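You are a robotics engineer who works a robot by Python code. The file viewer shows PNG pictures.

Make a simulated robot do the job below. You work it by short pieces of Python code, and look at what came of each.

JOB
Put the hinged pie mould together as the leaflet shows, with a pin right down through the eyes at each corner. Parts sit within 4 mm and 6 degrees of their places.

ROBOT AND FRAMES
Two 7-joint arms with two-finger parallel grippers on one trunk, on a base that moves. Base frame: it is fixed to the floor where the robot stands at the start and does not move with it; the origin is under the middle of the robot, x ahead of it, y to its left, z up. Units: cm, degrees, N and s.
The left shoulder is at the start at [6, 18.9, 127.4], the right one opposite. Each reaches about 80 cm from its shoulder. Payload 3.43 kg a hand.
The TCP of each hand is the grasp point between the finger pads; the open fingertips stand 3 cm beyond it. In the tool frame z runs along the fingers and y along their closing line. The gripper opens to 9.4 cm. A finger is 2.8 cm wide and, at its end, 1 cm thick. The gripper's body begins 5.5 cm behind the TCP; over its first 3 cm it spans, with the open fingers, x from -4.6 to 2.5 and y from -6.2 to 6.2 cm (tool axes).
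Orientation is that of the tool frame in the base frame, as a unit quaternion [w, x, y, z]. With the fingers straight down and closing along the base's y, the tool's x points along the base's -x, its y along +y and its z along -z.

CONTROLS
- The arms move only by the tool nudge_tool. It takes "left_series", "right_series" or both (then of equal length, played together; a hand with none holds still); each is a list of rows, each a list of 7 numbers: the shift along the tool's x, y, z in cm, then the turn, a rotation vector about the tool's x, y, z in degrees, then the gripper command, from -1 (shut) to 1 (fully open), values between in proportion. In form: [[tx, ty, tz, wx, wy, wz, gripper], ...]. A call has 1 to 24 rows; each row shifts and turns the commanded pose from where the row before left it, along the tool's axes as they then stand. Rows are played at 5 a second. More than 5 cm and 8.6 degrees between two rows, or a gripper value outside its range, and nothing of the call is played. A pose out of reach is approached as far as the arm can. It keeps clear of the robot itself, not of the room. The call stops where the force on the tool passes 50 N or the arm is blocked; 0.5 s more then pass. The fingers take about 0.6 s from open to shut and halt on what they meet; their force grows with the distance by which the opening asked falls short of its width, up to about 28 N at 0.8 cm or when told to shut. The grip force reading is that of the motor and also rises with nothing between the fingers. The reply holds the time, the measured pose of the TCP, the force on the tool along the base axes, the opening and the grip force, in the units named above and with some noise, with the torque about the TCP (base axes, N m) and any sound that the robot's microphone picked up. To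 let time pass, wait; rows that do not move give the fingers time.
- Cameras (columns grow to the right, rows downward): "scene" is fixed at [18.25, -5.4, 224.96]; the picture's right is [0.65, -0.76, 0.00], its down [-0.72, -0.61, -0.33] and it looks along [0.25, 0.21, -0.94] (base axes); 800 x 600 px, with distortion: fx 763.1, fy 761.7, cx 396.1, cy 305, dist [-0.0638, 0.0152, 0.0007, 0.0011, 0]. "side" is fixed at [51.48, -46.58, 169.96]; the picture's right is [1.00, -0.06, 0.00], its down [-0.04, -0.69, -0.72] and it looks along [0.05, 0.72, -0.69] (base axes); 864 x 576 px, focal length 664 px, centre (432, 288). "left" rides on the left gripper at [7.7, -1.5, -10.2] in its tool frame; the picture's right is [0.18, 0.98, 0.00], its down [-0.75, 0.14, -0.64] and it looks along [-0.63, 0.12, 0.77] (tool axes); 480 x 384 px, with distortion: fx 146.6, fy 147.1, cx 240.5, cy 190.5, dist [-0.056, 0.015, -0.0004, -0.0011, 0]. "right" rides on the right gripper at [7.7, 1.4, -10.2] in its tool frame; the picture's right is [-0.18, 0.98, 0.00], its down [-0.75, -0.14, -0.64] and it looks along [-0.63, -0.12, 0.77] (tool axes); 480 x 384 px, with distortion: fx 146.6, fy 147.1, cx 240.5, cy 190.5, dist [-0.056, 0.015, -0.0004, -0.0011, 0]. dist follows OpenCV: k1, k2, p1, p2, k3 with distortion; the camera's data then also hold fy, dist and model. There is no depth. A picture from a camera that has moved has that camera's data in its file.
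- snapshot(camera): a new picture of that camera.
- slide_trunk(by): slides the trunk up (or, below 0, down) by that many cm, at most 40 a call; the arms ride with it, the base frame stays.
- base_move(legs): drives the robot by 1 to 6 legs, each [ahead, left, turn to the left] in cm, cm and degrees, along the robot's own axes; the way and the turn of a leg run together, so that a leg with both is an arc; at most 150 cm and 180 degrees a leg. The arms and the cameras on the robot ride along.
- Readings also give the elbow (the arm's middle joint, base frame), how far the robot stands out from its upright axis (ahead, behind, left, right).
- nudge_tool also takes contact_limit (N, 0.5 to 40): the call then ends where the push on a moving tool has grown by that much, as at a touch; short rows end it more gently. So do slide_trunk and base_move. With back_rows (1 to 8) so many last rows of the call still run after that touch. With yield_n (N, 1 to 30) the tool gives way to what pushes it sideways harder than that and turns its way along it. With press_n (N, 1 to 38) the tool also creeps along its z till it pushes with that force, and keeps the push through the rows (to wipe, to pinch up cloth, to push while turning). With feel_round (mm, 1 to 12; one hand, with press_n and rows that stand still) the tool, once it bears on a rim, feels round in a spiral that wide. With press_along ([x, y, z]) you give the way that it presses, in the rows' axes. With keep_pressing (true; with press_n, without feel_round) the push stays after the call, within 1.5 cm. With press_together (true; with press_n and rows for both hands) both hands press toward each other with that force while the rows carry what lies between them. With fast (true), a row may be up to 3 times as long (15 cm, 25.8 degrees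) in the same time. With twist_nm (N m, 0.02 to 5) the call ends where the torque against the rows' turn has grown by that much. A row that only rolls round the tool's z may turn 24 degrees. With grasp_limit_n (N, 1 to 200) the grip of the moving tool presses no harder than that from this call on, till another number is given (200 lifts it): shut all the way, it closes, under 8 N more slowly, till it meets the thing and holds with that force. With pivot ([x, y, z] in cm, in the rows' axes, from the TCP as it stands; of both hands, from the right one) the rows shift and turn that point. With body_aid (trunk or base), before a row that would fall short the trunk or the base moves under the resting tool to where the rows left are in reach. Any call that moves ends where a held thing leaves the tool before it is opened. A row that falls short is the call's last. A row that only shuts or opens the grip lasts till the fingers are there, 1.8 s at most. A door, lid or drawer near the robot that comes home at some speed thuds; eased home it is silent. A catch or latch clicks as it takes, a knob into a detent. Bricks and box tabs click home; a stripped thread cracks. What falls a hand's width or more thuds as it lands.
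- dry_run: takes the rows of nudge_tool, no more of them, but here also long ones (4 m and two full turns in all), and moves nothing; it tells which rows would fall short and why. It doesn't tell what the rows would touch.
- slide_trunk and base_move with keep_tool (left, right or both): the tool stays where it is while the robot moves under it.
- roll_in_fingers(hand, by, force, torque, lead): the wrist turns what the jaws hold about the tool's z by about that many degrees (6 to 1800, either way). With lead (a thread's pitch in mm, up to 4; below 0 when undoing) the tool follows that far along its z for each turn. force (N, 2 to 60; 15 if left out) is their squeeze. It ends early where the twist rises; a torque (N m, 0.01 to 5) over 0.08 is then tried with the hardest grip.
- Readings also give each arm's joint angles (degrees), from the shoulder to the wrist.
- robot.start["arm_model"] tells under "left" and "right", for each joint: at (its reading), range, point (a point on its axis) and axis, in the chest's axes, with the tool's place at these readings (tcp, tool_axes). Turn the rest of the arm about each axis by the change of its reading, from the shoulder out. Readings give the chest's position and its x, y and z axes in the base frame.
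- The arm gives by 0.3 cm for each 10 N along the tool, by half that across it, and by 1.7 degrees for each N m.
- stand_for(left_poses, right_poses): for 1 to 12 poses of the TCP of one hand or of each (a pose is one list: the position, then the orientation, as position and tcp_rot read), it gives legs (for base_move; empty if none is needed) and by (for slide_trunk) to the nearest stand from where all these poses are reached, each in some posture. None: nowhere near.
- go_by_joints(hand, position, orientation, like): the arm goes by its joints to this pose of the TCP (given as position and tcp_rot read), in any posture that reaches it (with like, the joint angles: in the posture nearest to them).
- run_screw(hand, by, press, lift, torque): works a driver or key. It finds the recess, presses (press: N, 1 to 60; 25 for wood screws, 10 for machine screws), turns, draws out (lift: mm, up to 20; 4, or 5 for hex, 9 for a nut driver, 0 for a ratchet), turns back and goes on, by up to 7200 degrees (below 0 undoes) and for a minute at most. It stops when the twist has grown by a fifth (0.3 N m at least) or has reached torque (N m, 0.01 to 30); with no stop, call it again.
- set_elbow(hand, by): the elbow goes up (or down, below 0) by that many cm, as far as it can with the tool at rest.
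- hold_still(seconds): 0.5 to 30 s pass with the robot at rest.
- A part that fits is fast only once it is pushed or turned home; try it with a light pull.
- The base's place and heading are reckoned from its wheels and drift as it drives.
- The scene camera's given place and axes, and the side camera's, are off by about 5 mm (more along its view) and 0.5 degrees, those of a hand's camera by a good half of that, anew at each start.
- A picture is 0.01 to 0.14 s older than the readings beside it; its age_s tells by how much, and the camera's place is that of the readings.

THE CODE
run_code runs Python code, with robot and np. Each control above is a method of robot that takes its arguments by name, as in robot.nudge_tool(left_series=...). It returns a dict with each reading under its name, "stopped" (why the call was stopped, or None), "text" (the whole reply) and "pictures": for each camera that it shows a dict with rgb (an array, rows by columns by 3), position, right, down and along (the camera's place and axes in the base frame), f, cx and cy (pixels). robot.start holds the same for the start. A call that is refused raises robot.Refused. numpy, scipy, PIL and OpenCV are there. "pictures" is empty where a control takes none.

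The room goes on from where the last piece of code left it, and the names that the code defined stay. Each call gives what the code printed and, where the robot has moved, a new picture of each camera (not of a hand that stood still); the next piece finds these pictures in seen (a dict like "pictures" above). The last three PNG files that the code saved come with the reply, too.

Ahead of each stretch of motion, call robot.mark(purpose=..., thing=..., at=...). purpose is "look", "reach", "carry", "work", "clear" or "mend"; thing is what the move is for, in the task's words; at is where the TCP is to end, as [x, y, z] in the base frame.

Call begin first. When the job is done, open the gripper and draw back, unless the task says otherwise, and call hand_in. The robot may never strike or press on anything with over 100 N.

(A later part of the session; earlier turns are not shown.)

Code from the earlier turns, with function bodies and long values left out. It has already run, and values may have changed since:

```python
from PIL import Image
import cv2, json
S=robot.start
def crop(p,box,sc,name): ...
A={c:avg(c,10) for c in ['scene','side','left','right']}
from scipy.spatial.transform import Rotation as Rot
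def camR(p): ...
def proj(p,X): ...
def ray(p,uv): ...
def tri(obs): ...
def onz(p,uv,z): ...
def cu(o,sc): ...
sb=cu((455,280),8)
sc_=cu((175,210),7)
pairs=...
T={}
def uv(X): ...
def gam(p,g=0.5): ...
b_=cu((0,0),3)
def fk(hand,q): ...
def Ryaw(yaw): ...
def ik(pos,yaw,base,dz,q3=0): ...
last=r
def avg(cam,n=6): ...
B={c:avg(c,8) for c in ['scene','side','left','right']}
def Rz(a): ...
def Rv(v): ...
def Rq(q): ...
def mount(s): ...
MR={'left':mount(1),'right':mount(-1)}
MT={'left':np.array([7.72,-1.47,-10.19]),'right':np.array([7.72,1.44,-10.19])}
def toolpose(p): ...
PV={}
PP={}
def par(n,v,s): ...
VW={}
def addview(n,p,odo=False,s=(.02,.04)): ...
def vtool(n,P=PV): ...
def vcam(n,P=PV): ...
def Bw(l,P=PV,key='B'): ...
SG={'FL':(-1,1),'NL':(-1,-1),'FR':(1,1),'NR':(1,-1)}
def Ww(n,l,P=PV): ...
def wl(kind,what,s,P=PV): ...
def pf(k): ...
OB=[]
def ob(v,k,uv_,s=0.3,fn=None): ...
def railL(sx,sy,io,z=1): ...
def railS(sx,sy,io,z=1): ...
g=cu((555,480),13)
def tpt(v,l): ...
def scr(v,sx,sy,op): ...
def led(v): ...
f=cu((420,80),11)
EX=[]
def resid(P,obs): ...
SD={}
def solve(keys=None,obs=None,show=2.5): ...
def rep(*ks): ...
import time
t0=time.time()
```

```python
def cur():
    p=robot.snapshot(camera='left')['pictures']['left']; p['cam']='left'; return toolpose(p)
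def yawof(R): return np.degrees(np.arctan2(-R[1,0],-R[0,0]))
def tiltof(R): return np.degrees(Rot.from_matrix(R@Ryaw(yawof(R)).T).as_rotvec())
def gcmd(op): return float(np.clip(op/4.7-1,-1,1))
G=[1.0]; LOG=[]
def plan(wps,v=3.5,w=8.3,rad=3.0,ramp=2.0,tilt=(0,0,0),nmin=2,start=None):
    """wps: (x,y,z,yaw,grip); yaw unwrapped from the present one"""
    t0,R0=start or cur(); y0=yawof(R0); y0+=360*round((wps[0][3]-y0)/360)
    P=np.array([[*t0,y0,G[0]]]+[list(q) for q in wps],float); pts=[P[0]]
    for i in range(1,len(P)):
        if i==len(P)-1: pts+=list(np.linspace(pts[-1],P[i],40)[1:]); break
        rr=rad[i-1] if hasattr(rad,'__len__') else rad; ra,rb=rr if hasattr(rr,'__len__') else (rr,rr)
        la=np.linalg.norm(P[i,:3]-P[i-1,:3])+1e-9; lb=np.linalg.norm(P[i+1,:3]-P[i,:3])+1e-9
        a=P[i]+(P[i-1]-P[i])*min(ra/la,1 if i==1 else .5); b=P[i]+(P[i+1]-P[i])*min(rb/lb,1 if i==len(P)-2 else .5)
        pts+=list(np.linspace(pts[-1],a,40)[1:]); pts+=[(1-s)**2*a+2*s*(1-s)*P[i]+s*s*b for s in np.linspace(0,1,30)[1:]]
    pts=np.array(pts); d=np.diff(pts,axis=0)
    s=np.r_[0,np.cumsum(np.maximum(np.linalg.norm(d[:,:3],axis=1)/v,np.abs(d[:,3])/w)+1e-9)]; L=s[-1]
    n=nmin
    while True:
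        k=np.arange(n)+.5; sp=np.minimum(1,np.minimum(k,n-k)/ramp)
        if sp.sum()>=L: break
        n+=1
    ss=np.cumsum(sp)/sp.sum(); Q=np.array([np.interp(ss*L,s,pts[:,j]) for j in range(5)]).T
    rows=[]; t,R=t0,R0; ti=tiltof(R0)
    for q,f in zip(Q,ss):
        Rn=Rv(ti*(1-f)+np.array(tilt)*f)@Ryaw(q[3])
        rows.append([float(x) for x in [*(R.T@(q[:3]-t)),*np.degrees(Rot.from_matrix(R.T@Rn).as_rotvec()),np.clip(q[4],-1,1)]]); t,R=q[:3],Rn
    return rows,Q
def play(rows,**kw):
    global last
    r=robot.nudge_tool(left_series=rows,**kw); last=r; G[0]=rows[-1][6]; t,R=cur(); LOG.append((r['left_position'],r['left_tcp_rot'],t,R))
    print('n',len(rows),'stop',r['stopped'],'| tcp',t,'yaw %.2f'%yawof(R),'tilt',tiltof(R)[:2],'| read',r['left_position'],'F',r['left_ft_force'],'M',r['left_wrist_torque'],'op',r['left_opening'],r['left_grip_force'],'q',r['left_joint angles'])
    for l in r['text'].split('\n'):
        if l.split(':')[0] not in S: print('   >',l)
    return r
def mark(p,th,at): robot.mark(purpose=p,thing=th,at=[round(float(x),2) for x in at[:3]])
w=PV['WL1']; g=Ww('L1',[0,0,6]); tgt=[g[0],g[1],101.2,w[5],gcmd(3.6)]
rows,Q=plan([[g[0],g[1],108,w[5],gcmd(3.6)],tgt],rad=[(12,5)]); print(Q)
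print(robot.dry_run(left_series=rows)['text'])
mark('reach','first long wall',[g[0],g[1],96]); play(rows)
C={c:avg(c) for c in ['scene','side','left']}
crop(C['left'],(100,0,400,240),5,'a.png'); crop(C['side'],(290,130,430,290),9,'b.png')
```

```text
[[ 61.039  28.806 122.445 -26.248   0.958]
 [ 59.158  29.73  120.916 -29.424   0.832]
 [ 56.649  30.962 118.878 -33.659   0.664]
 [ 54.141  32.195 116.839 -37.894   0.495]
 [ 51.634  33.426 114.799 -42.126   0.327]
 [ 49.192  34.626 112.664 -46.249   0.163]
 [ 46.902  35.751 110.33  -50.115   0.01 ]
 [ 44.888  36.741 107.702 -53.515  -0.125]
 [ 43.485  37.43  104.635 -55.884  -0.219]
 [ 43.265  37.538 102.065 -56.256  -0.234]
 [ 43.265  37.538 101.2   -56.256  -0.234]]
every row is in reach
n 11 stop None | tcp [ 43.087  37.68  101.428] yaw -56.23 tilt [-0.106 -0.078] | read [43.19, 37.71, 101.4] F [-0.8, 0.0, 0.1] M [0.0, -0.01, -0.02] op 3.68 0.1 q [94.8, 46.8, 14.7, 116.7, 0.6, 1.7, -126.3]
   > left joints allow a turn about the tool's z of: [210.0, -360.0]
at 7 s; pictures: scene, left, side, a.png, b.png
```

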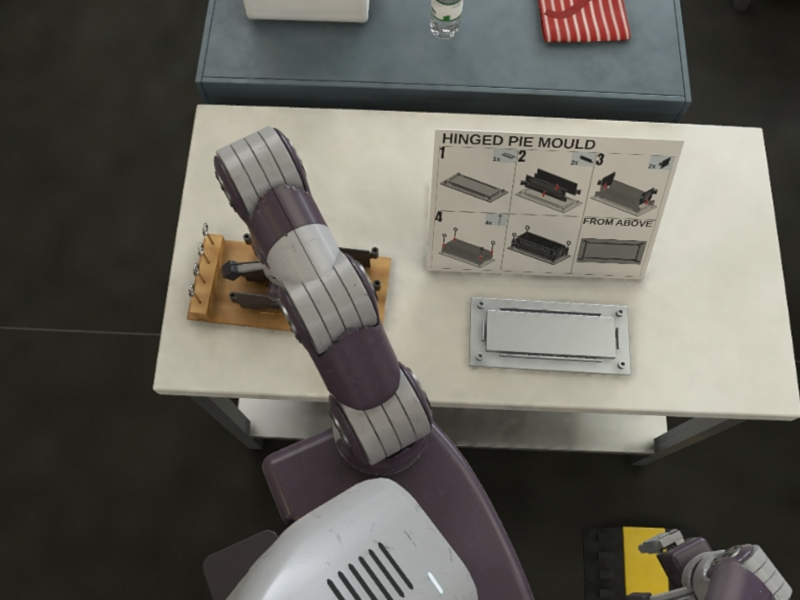

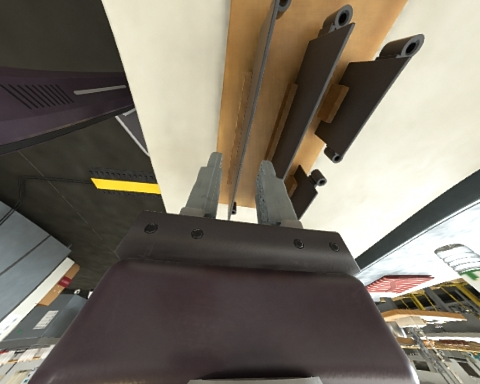

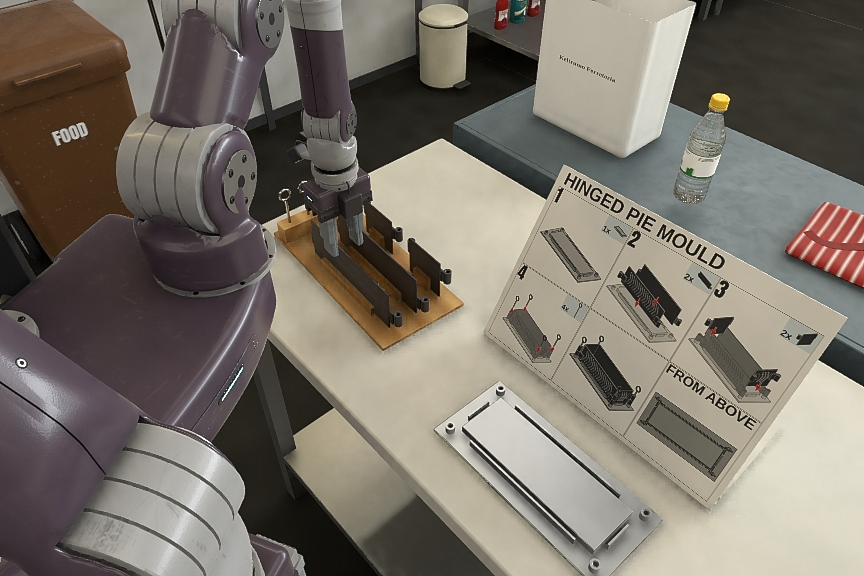

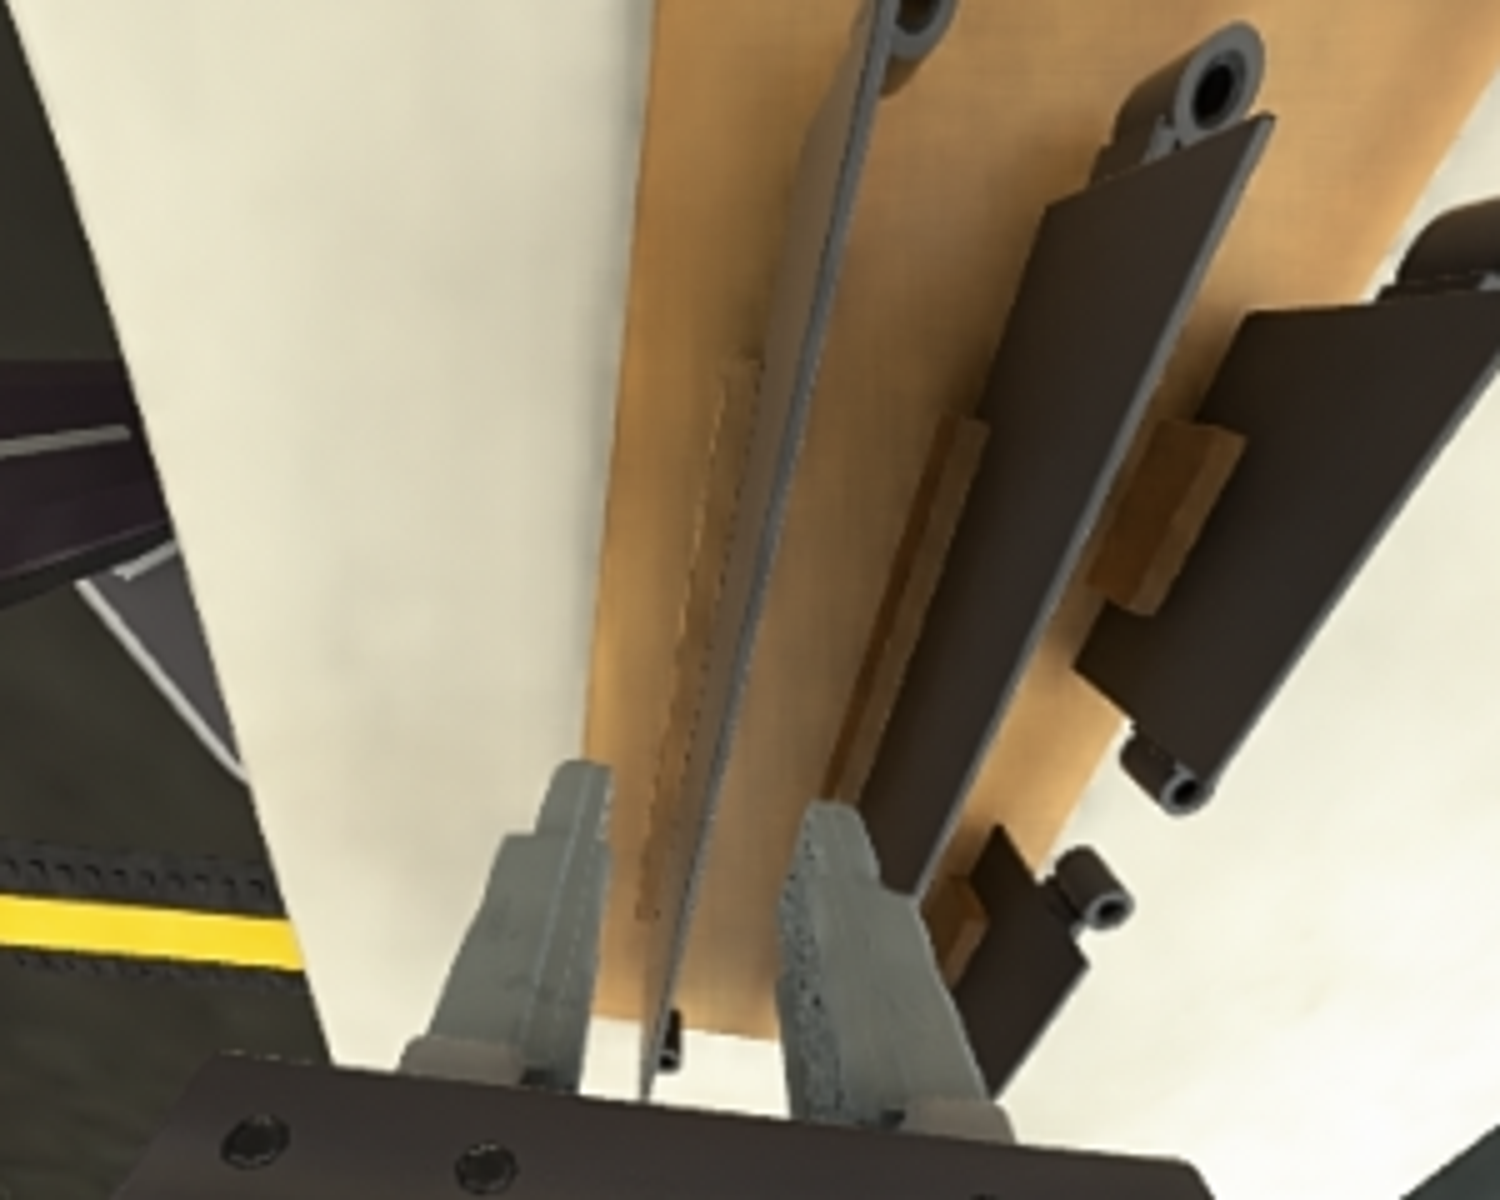

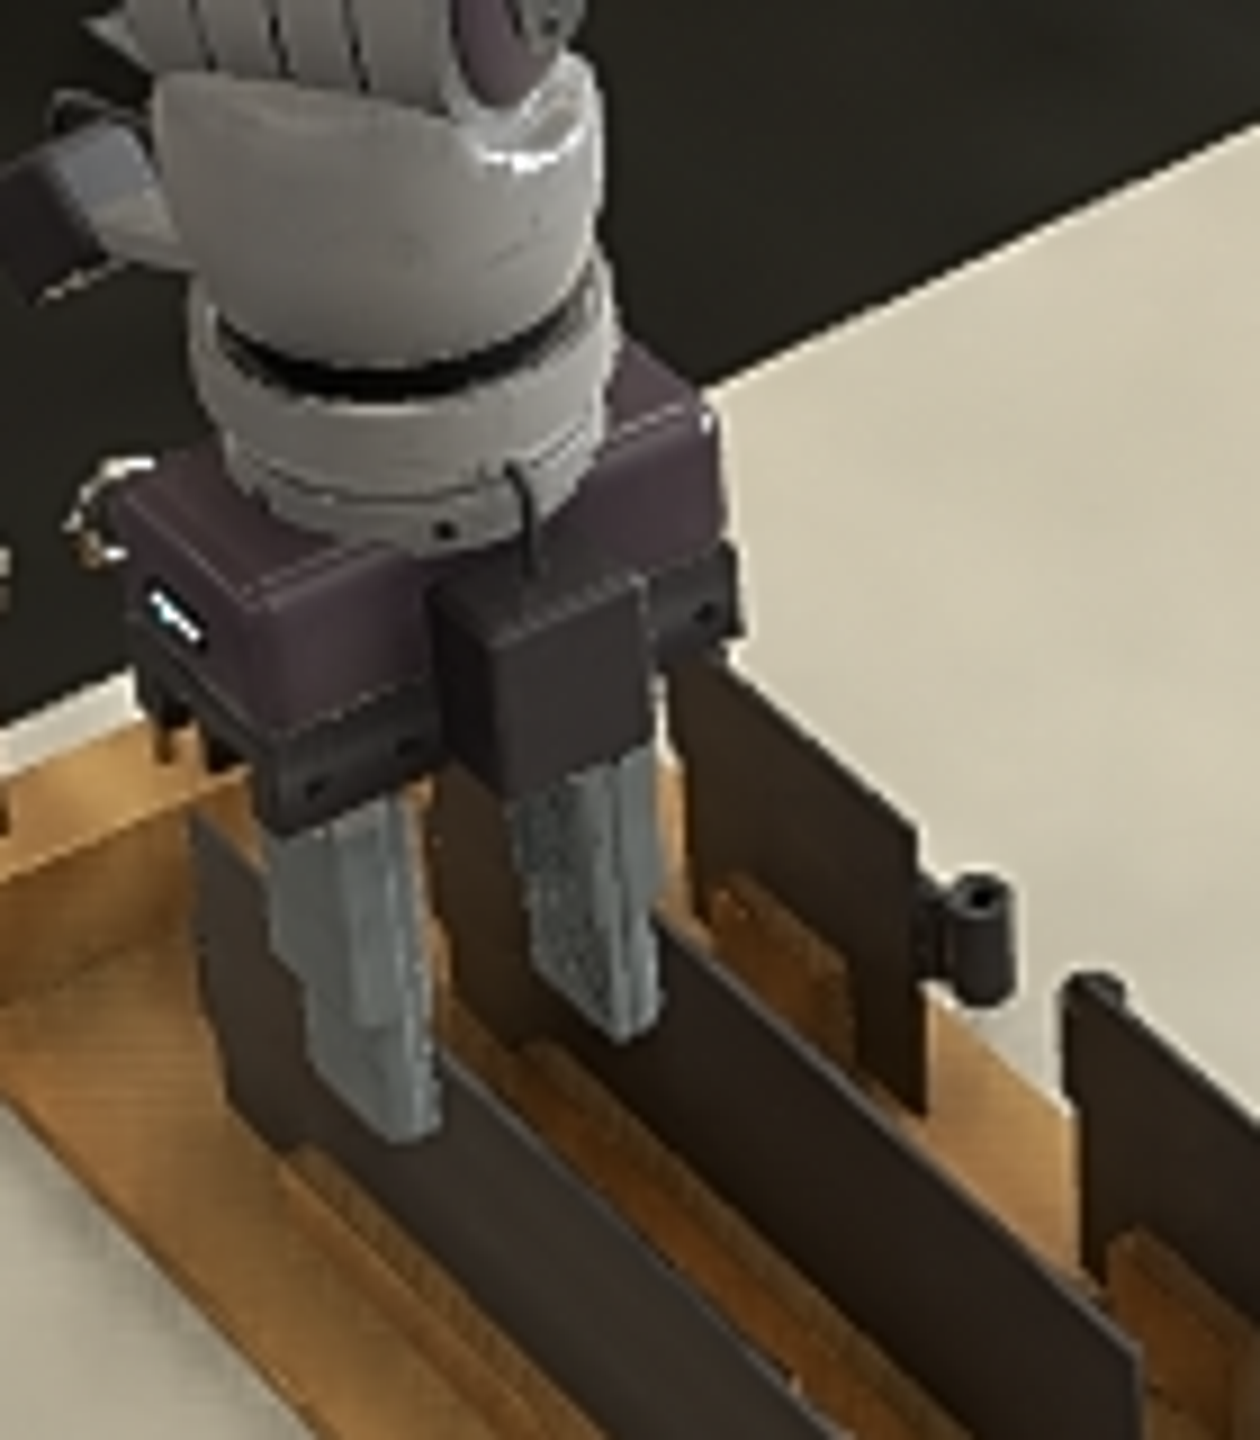

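```python
addview('lC',C['left'])
par('wt',[0.28],0.1)
# corners picked in the pictures lie on the inner face for the bottom, mid thickness for the top
def wl(kind,what,s,P=PV):
    d=P['dim'+kind]; h=P['dimL'][1]
    if what=='eye': return [s*P['sock'][0 if kind=='L' else 1],P['eoff'][0],d[2]]
    return [s*d[0],0,h] if what=='top' else [s*d[0],-P['wt'][0]/2,0]
f=cu((100,0),5)
for k,q in {'eyeL2L':(1219,83),'eyeL1R':(668,1057),'eyeS1R':(1187,791),'eyeS2L':(1111,909),'L2botL':(1045,208),'L2topL':(1268,114),'S1botL':(1246,313),'S1botR':(1073,667),'S2botL':(999,822),'S2topL':(1087,963)}.items():
    print(k,proj(vcam('lC'),pf(k)(PV))[0]-f(*q)); ob('lC',k,f(*q),0.35)
crop(gam(C['left'],0.6),(135,140,350,265),7,'a.png')
crop(gam(C['left'],0.6),(260,0,440,90),8,'b.png')
crop(gam(B['left'],0.6),(135,135,350,265),7,'c.png')
```

```text
eyeL2L [-4.417  1.083]
eyeL1R [-1.231  0.503]
eyeS1R [-1.355 -0.53 ]
eyeS2L [-1.8   -0.072]
L2botL [-3.104 -0.224]
L2topL [-4.476  1.048]
S1botL [-4.048  1.028]
S1botR [-1.747 -1.129]
S2botL [-2.366 -0.122]
S2topL [-1.749  0.115]
at 7 s; pictures: a.png, b.png, c.png
```

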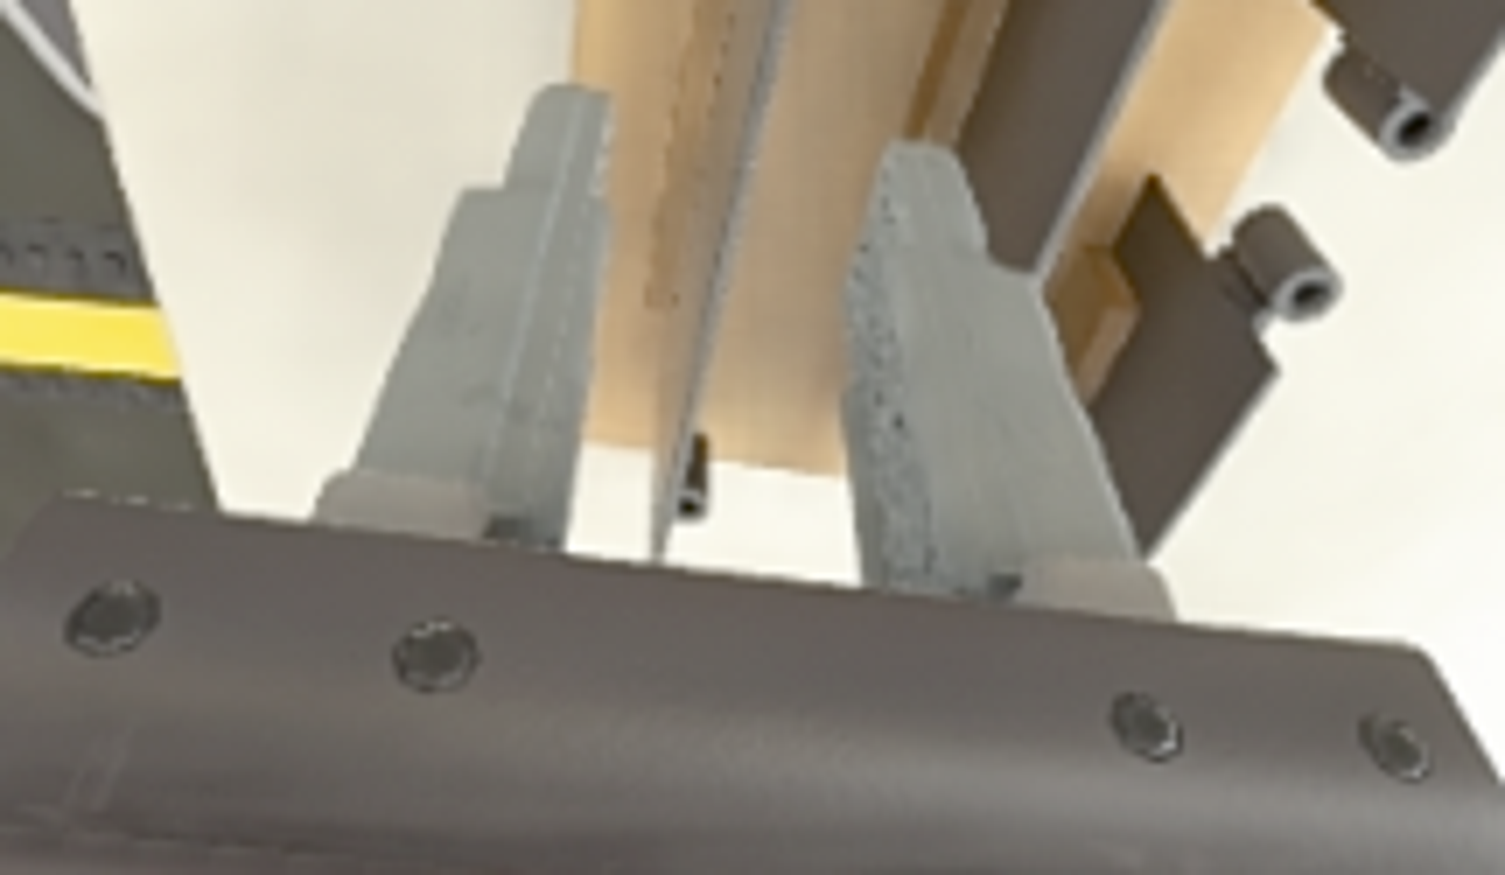

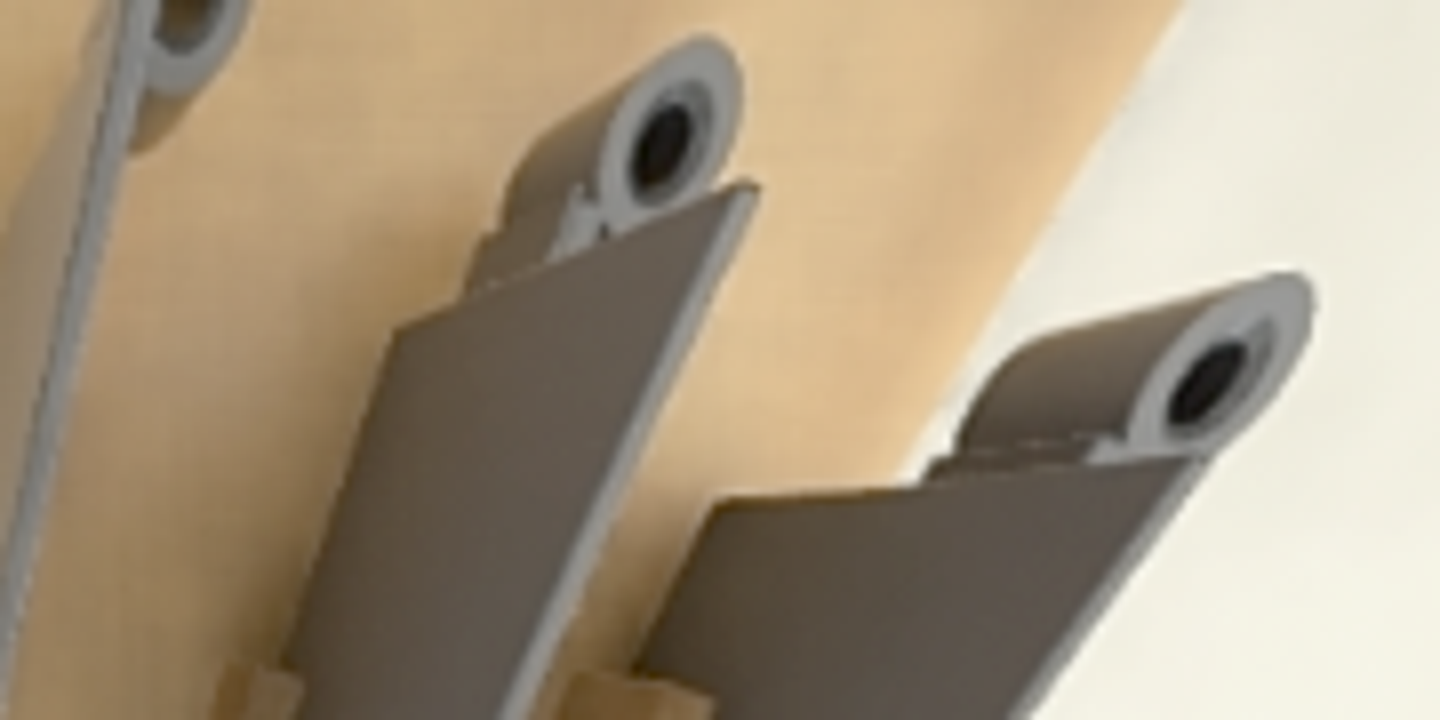

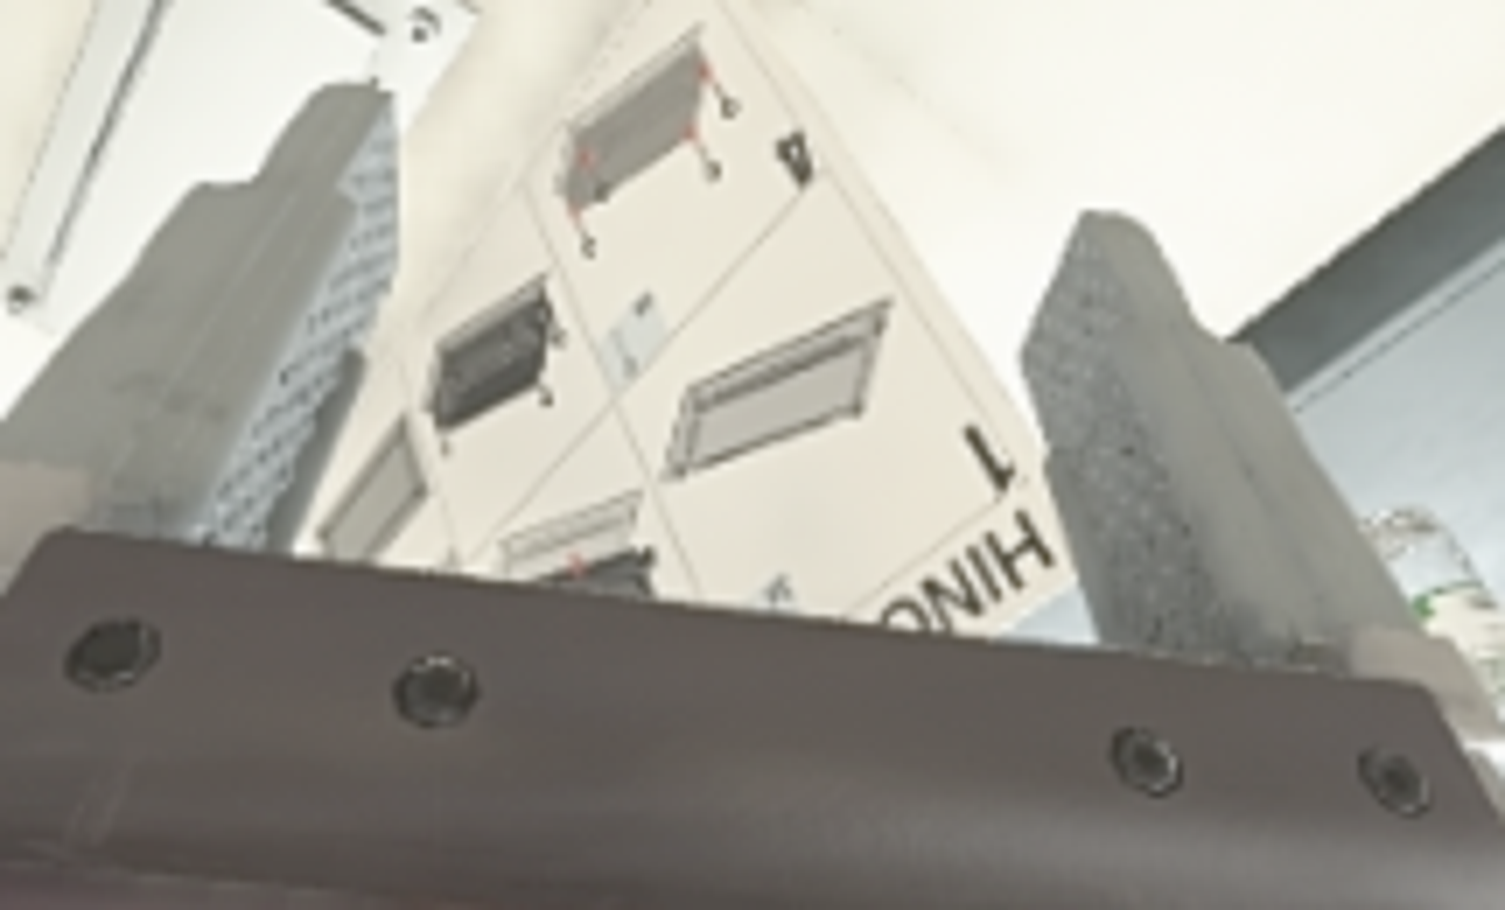

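```python
from scipy.ndimage import map_coordinates
from PIL import ImageDraw
par('bs',[2.4,2.2,3.85,-6.3],1); par('ft',[1.3,2.95,0.0],[.2,.1,.1])
def bs(v,sx,j): return tpt(v,lambda P:[sx*P['bs'][0],[-P['bs'][2],-P['bs'][1],P['bs'][1],P['bs'][2]][j],P['bs'][3]])
def ft(v,sx,sy,op): return tpt(v,lambda P:[sx*P['ft'][0],sy*(op/2+P['ft'][2]),P['ft'][1]])
f=cu((135,140),7)
for j,q in enumerate([(112,618),(436,656),(1147,727),(1395,746)]): ob('lC','bs',f(*q),.2,bs('lC',1,j))
for j,q in enumerate([(426,728),(534,717),(846,682),(989,664)]): ob('rA','bs',b_(*q),.35,bs('rA',1,j))
ob('lC','ft',f(885,141),.6,ft('lC',1,1,3.68)); ob('lC','ft',f(841,283),.8,ft('lC',-1,1,3.68)); ob('lC','ft',f(614,92),.6,ft('lC',1,-1,3.68))
f=cu((135,135),7)
for sx,sy,q in [(1,-1,(394,91)),(-1,-1,(399,264)),(1,1,(1082,209)),(-1,1,(1020,354))]: ob('lB','ft',f(*q),.6,ft('lB',sx,sy,9.4))
f=cu((290,130),9)
for j,q in [(0,(317,786)),(1,(405,747)),(3,(706,612))]: ob('side','bs',f(*q),.25,bs('lC',-1,j))
ob('side','led',f(157,599),.4,led('lC'))
f=cu((260,0),8); ob('lC','eyeS1L',f(1219,381),.4)
solve(); rep(*[k for k in PV if k[:2] not in('v_','p_')])
def samp(p,pts,ch=None):
    im=p['f32'].mean(2) if ch is None else p['f32']@np.array(ch,float)
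    return map_coordinates(im,[pts[...,1]-.5,pts[...,0]-.5],order=3,mode='nearest')
def edge(v,fn,pol,n=8,rng=(0.05,.95),r=2,ch=None,s=0.25,add=True,name='edge',thr=3):
    """pol: +1 if brighter on the right hand of the line's way in the picture"""
    c=vcam(v); X=np.asarray(fn(PV)); tt=np.linspace(0,1,len(X)); out=[]
    at=lambda t:proj(c,np.array([np.interp(t,tt,X[:,j]) for j in range(3)]).T)
    for t in np.linspace(*rng,n):
        a,m,b=at(np.array([t-.004,t,t+.004])); d=(b-a)/np.linalg.norm(b-a); nr=np.array([-d[1],d[0]])
        if not(2<m[0]<c['rgb'].shape[1]-2 and 2<m[1]<c['rgb'].shape[0]-2): continue
        o=np.arange(-r-.5,r+.501,.05); al=np.linspace(-2,2,9) if len(X)<=12 else np.linspace(-.5,.5,3)
        pr=samp(c,m+o[:,None,None]*nr+al[None,:,None]*d,ch).mean(1); gr=(pr[20:]-pr[:-20]); gr=gr*pol if pol else np.abs(gr); k=np.argmax(gr)
        if 0<k<len(gr)-1 and gr[k]>thr:
            out.append(o[k+10])
            if add: ob(v,name,m+o[k+10]*nr,s,fn)
        else: out.append(np.nan)
    return np.round(out,2)
def seg(fa,fb): return lambda P:np.linspace(fa(P),fb(P),12)
def wseg(n,a,b): return seg(lambda P:Ww(n,a(P),P),lambda P:Ww(n,b(P),P))
def over(v,lines,box,sc,name,g=0.7,pts=()):
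    c=vcam(v) if isinstance(v,str) else v
    im=Image.fromarray(gam(c,g)).crop(box); im=im.resize((int(im.width*sc),int(im.height*sc)),Image.BICUBIC); d=ImageDraw.Draw(im)
    for L in lines:
        col='red'
        if isinstance(L,tuple): L,col=L
        L=np.asarray(L); L=np.vstack([np.linspace(L[i],L[i+1],8) for i in range(len(L)-1)]); q=(proj(c,L)-box[:2])*sc; d.line([tuple(x) for x in q],fill=col,width=1)
    for X in pts:
        q=(proj(c,X)[0]-box[:2])*sc; d.line([q[0]-6,q[1],q[0]+6,q[1]],fill='cyan'); d.line([q[0],q[1]-6,q[0],q[1]+6],fill='cyan')
    im.save(name)
def circ(c,r,n=25): a=np.linspace(0,2*np.pi,n); return np.array(c)+r*np.stack([np.cos(a),np.sin(a),0*a],1)
def wlines(n,col='red'):
    k=n[0]; L=PV['dim'+k][0]; h=PV['dimL'][1]; t=PV['wt'][0]/2
    ls=[[[-L,y,0],[L,y,0],[L,y,h],[-L,y,h],[-L,y,0]] for y in(-t,t)]+[circ(wl(k,'eye',s),.66) for s in(-1,1)]
    return [(np.array([Ww(n,x) for x in l]),col) for l in ls]
over('lC',sum([wlines(n) for n in('L1','L2','S1','S2')],[]),(200,0,440,230),6,'a.png')
```

```text
rms 0.584940948886784
   side rail [0.238 0.901]
c_scene [-0.084 -0.039  0.564  0.32   0.363  0.146] +- [0.308 0.4   0.148 0.164 0.122 0.082]
o_scene [0.241 0.264] +- [0.299 0.299]
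c_side [ 0.32   0.333  0.049 -0.309  0.188  0.377] +- [0.121 0.129 0.117 0.072 0.071 0.084]
o_side [0.23  0.241] +- [0.297 0.296]
c_left [ 0.061 -0.192  0.334  0.052  0.125  0.186] +- [0.018 0.055 0.075 0.101 0.108 0.059]
o_left [0.142 0.143] +- [0.231 0.244]
c_right [ 0.133  0.05   0.503 -0.227 -0.336  0.443] +- [0.019 0.056 0.076 0.13  0.091 0.069]
o_right [0.263 0.045] +- [0.242 0.252]
odo [ 0.156  0.098 -0.365] +- [0.064 0.107 0.089]
B [ 70.004  -0.168  88.577 -53.218] +- [0.07  0.057 0.1   0.089]
sock [13.143  5.095  1.138] +- [0.015 0.01  0.037]
plat [11.944  3.89   1.17 ] +- [0.02  0.017 0.042]
outer [14.901  6.695] +- [0.031 0.036]
rl [9.49  4.443 4.735 1.167] +- [0.018 0.023 0.025 0.037]
rs [ 1.993 12.508 12.78 ] +- [0.016 0.024 0.025]
WL1 [ 43.368  37.716  88.817  -0.579   0.009 -56.456] +- [0.065 0.056 0.109 0.617 0.049 0.133]
WL2 [ 47.912  40.714  88.911  -0.586   0.002 -56.501] +- [0.055 0.054 0.114 0.482 0.048 0.109]
WS1 [ 48.698  49.548  88.92   -0.355   0.006 -56.619] +- [0.062 0.055 0.107 0.516 0.049 0.235]
WS2 [ 56.439  37.938  88.881   0.365  -0.    -56.649] +- [0.068 0.055 0.103 0.554 0.049 0.229]
dimL [11.888  7.582  3.587] +- [0.021 0.061 0.063]
dimS [4.233 7.6   6.027] +- [0.021 1.    0.057]
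eoff [0.894] +- [0.032]
scr [ 0.748  1.55  -4.901] +- [0.01  0.075 0.092]
led [ 0.646 -4.787 -8.942] +- [0.036 0.073 0.095]
wt [0.253] +- [0.092]
bs [ 2.455  2.158  3.925 -6.486] +- [0.043 0.016 0.027 0.086]
ft [1.334 2.99  0.084] +- [0.028 0.078 0.028]
at 7 s; pictures: a.png
```

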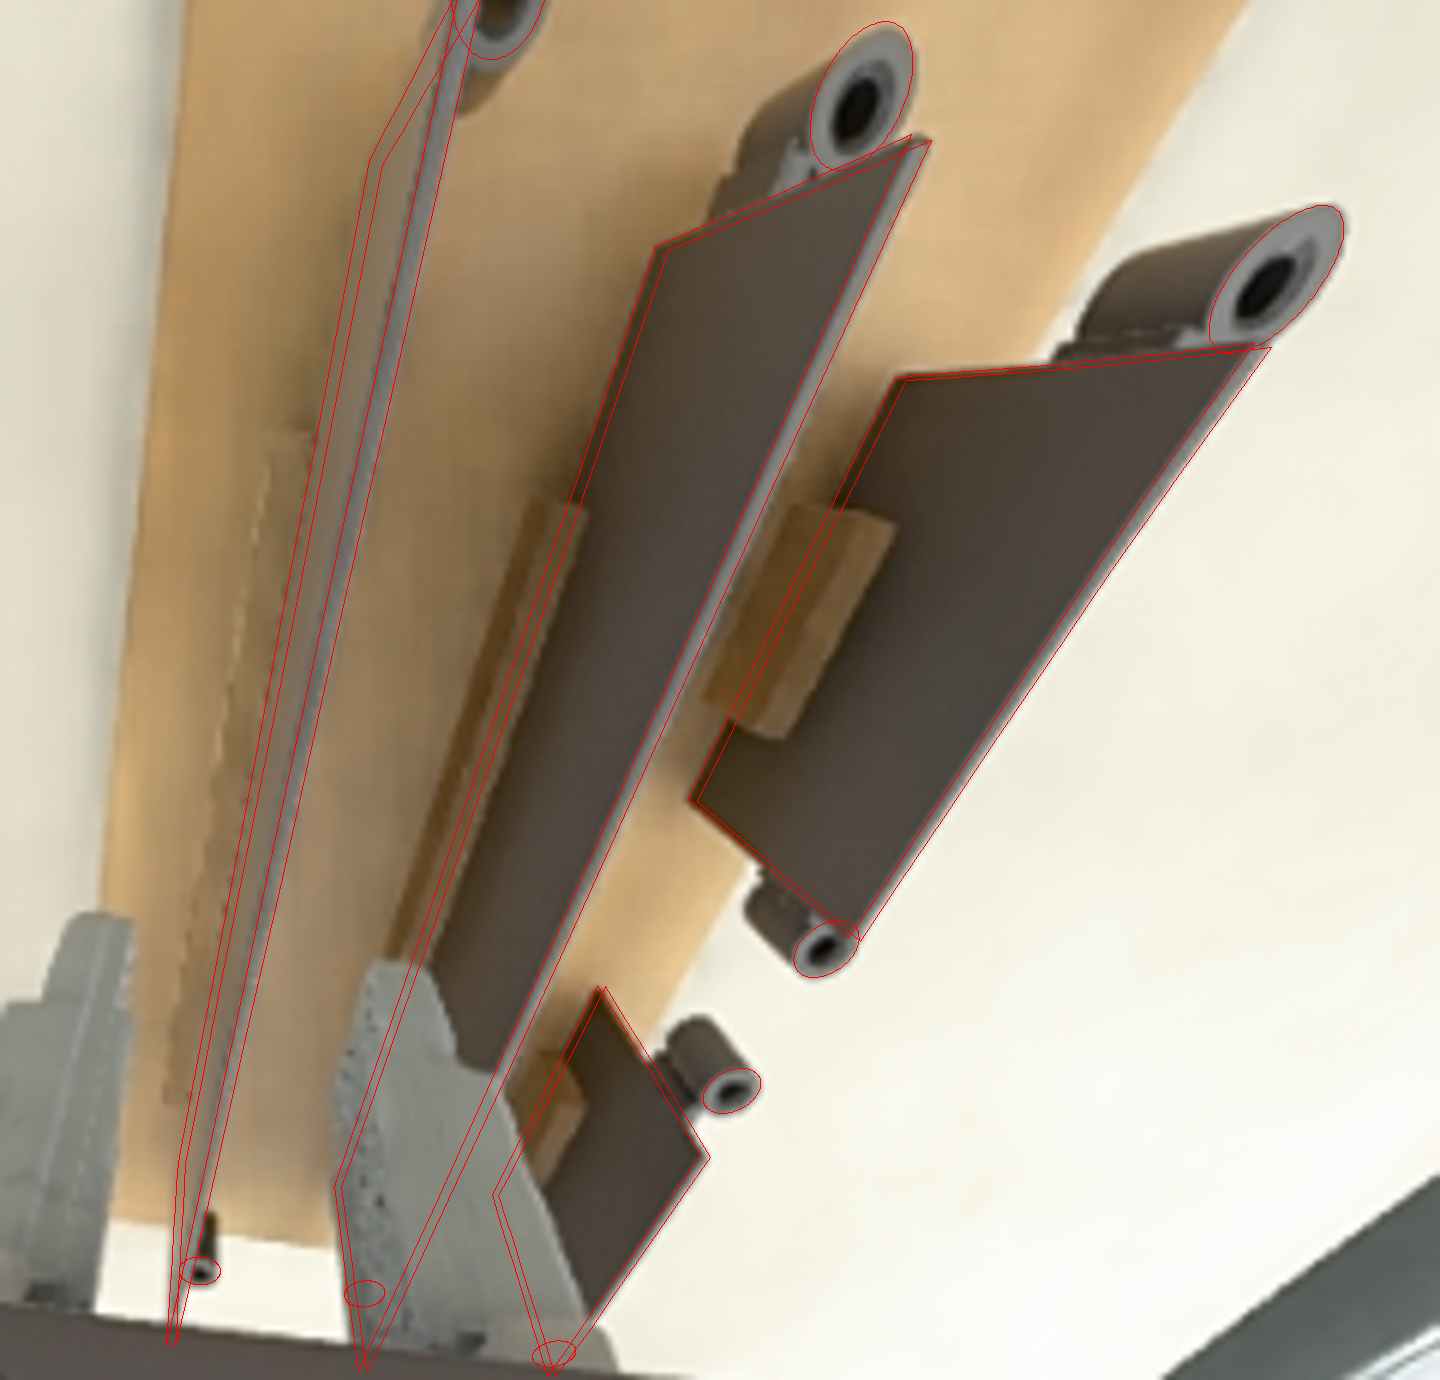

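```python
def wedge(n,y,z): return wseg(n,lambda P:[-P['dim'+n[0]][0],y*P['wt'][0]/2,z*P['dimL'][1]],lambda P:[P['dim'+n[0]][0],y*P['wt'][0]/2,z*P['dimL'][1]])
bl=[-.5,0,1]
print(edge('lC',wedge('L1',1,1),1,rng=(.1,.7),ch=bl)); print(edge('lC',wedge('L1',-1,1),-1,rng=(.1,.7),ch=bl,s=.4))
print(edge('lC',wedge('L2',1,1),1,rng=(.03,.18),n=3,ch=bl)); print(edge('lC',wedge('L2',-1,1),-1,rng=(.03,.55)))
print(edge('lC',wedge('S1',1,1),-1,rng=(.1,.9),n=4)); print(edge('lC',wedge('S2',1,1),-1,rng=(.1,.6),n=3))
for n in('L1','L2','S1','S2'): PP['W'+n][1][3]=0.5
EX.append(lambda P:np.diff([P['W'+n][2] for n in('L1','L2','S1','S2')])/0.01)
solve(); rep('WL1','WL2','WS1','WS2','wt','eoff','B','dimL')
g=Ww('L1',[0,0,6]); w=PV['WL1']; zg=w[2]+PV['dimL'][1]-0.4
rows,Q=plan([[g[0],g[1],zg,w[5],G[0]]],v=2); print(Q[-1])
mark('reach','first long wall',Q[-1]); play(rows)
```

```text
[-0.35 -0.2  -0.4  -0.55 -0.8  -0.1   0.3  -0.8 ]
[-0.4  -0.3  -0.    0.15 -0.1  -0.25  0.05  0.2 ]
[ 0.75 -0.7  -0.45]
[-0.8  -0.6  -0.4  -0.35 -0.3  -1.7  -0.25 -0.2 ]
[0.2  0.25 0.25 0.3 ]
[0.1 0.1 0.1]
rms 0.6925595055218583
   side rail [0.237 0.9  ]
   lC edge [-0.637  0.   ]
   lC edge [1.27 0.  ]
   lC edge [-1.379  0.   ]
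WL1 [ 43.405  37.735  88.853  -0.413   0.015 -56.482] +- [0.045 0.044 0.098 0.319 0.048 0.103]
WL2 [ 47.945  40.764  88.856  -0.682  -0.005 -56.483] +- [0.039 0.041 0.098 0.249 0.048 0.102]
WS1 [ 48.737  49.583  88.855  -0.194   0.006 -56.667] +- [0.043 0.044 0.097 0.296 0.049 0.204]
WS2 [ 56.449  37.94   88.854   0.267   0.    -56.639] +- [0.047 0.044 0.097 0.334 0.049 0.221]
wt [0.253] +- [0.012]
eoff [0.878] +- [0.023]
B [ 70.013  -0.156  88.576 -53.224] +- [0.069 0.056 0.099 0.087]
dimL [11.882  7.595  3.578] +- [0.02  0.051 0.054]
[ 43.442  37.758  96.048 -56.482  -0.234]
n 5 stop None | tcp [43.369 37.9   96.024] yaw -56.61 tilt [ 0.036 -0.188] | read [43.45, 37.89, 95.99] F [0.7, 0.2, -0.5] M [0.0, 0.0, 0.0] op 3.68 0.0 q [94.5, 58.8, 11.6, 112.9, -2.9, -3.4, -123.1]
   > left joints allow a turn about the tool's z of: [210.0, -360.0]
at 8 s; pictures: scene, left, side
```

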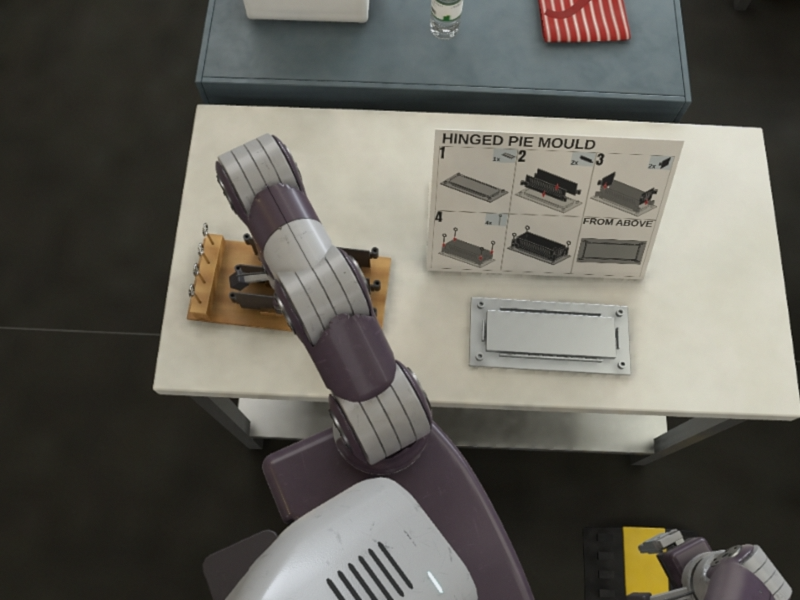

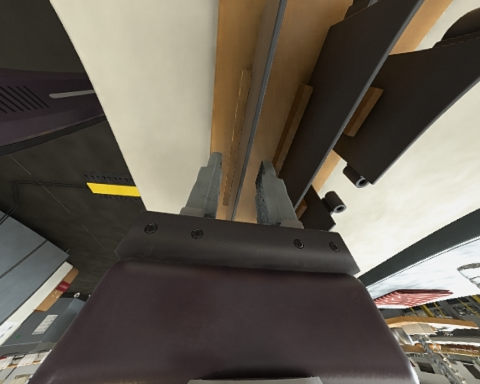

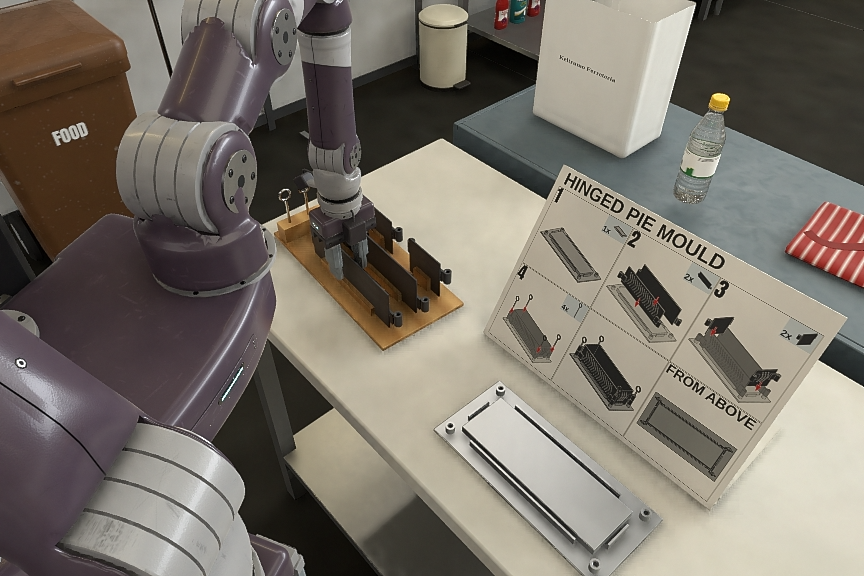

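```python
D0={c:avg(c) for c in ['side','left']}
play([[0,0,0,0,0,0,-1]])
D={c:avg(c) for c in ['scene','side','left']}
addview('lD',D['left'])
over('lD',sum([wlines(n) for n in('L1','L2','S1','S2')],[]),(180,0,420,230),5,'a.png')
c=vcam('side'); c['rgb']=D['side']['rgb']
over(c,sum([wlines(n) for n in('L1','L2','S1','S2')],[]),(290,190,470,350),7,'b.png')
```

```text
n 1 stop None | tcp [43.386 37.841 96.017] yaw -56.56 tilt [-0.04  -0.141] | read [43.44, 37.95, 95.97] F [0.5, -0.7, 0.1] M [-0.03, 0.01, 0.01] op 0.73 28.3 q [94.4, 58.9, 11.6, 112.9, -2.6, -3.4, -123.2]
   > left_mean force: [0.2, 0.27, 0.12]
   > right_mean force: [-0.02, -0.33, 0.0]
   > left joints allow a turn about the tool's z of: [210.0, -360.0]
at 9 s; pictures: scene, left, side, a.png, b.png
```

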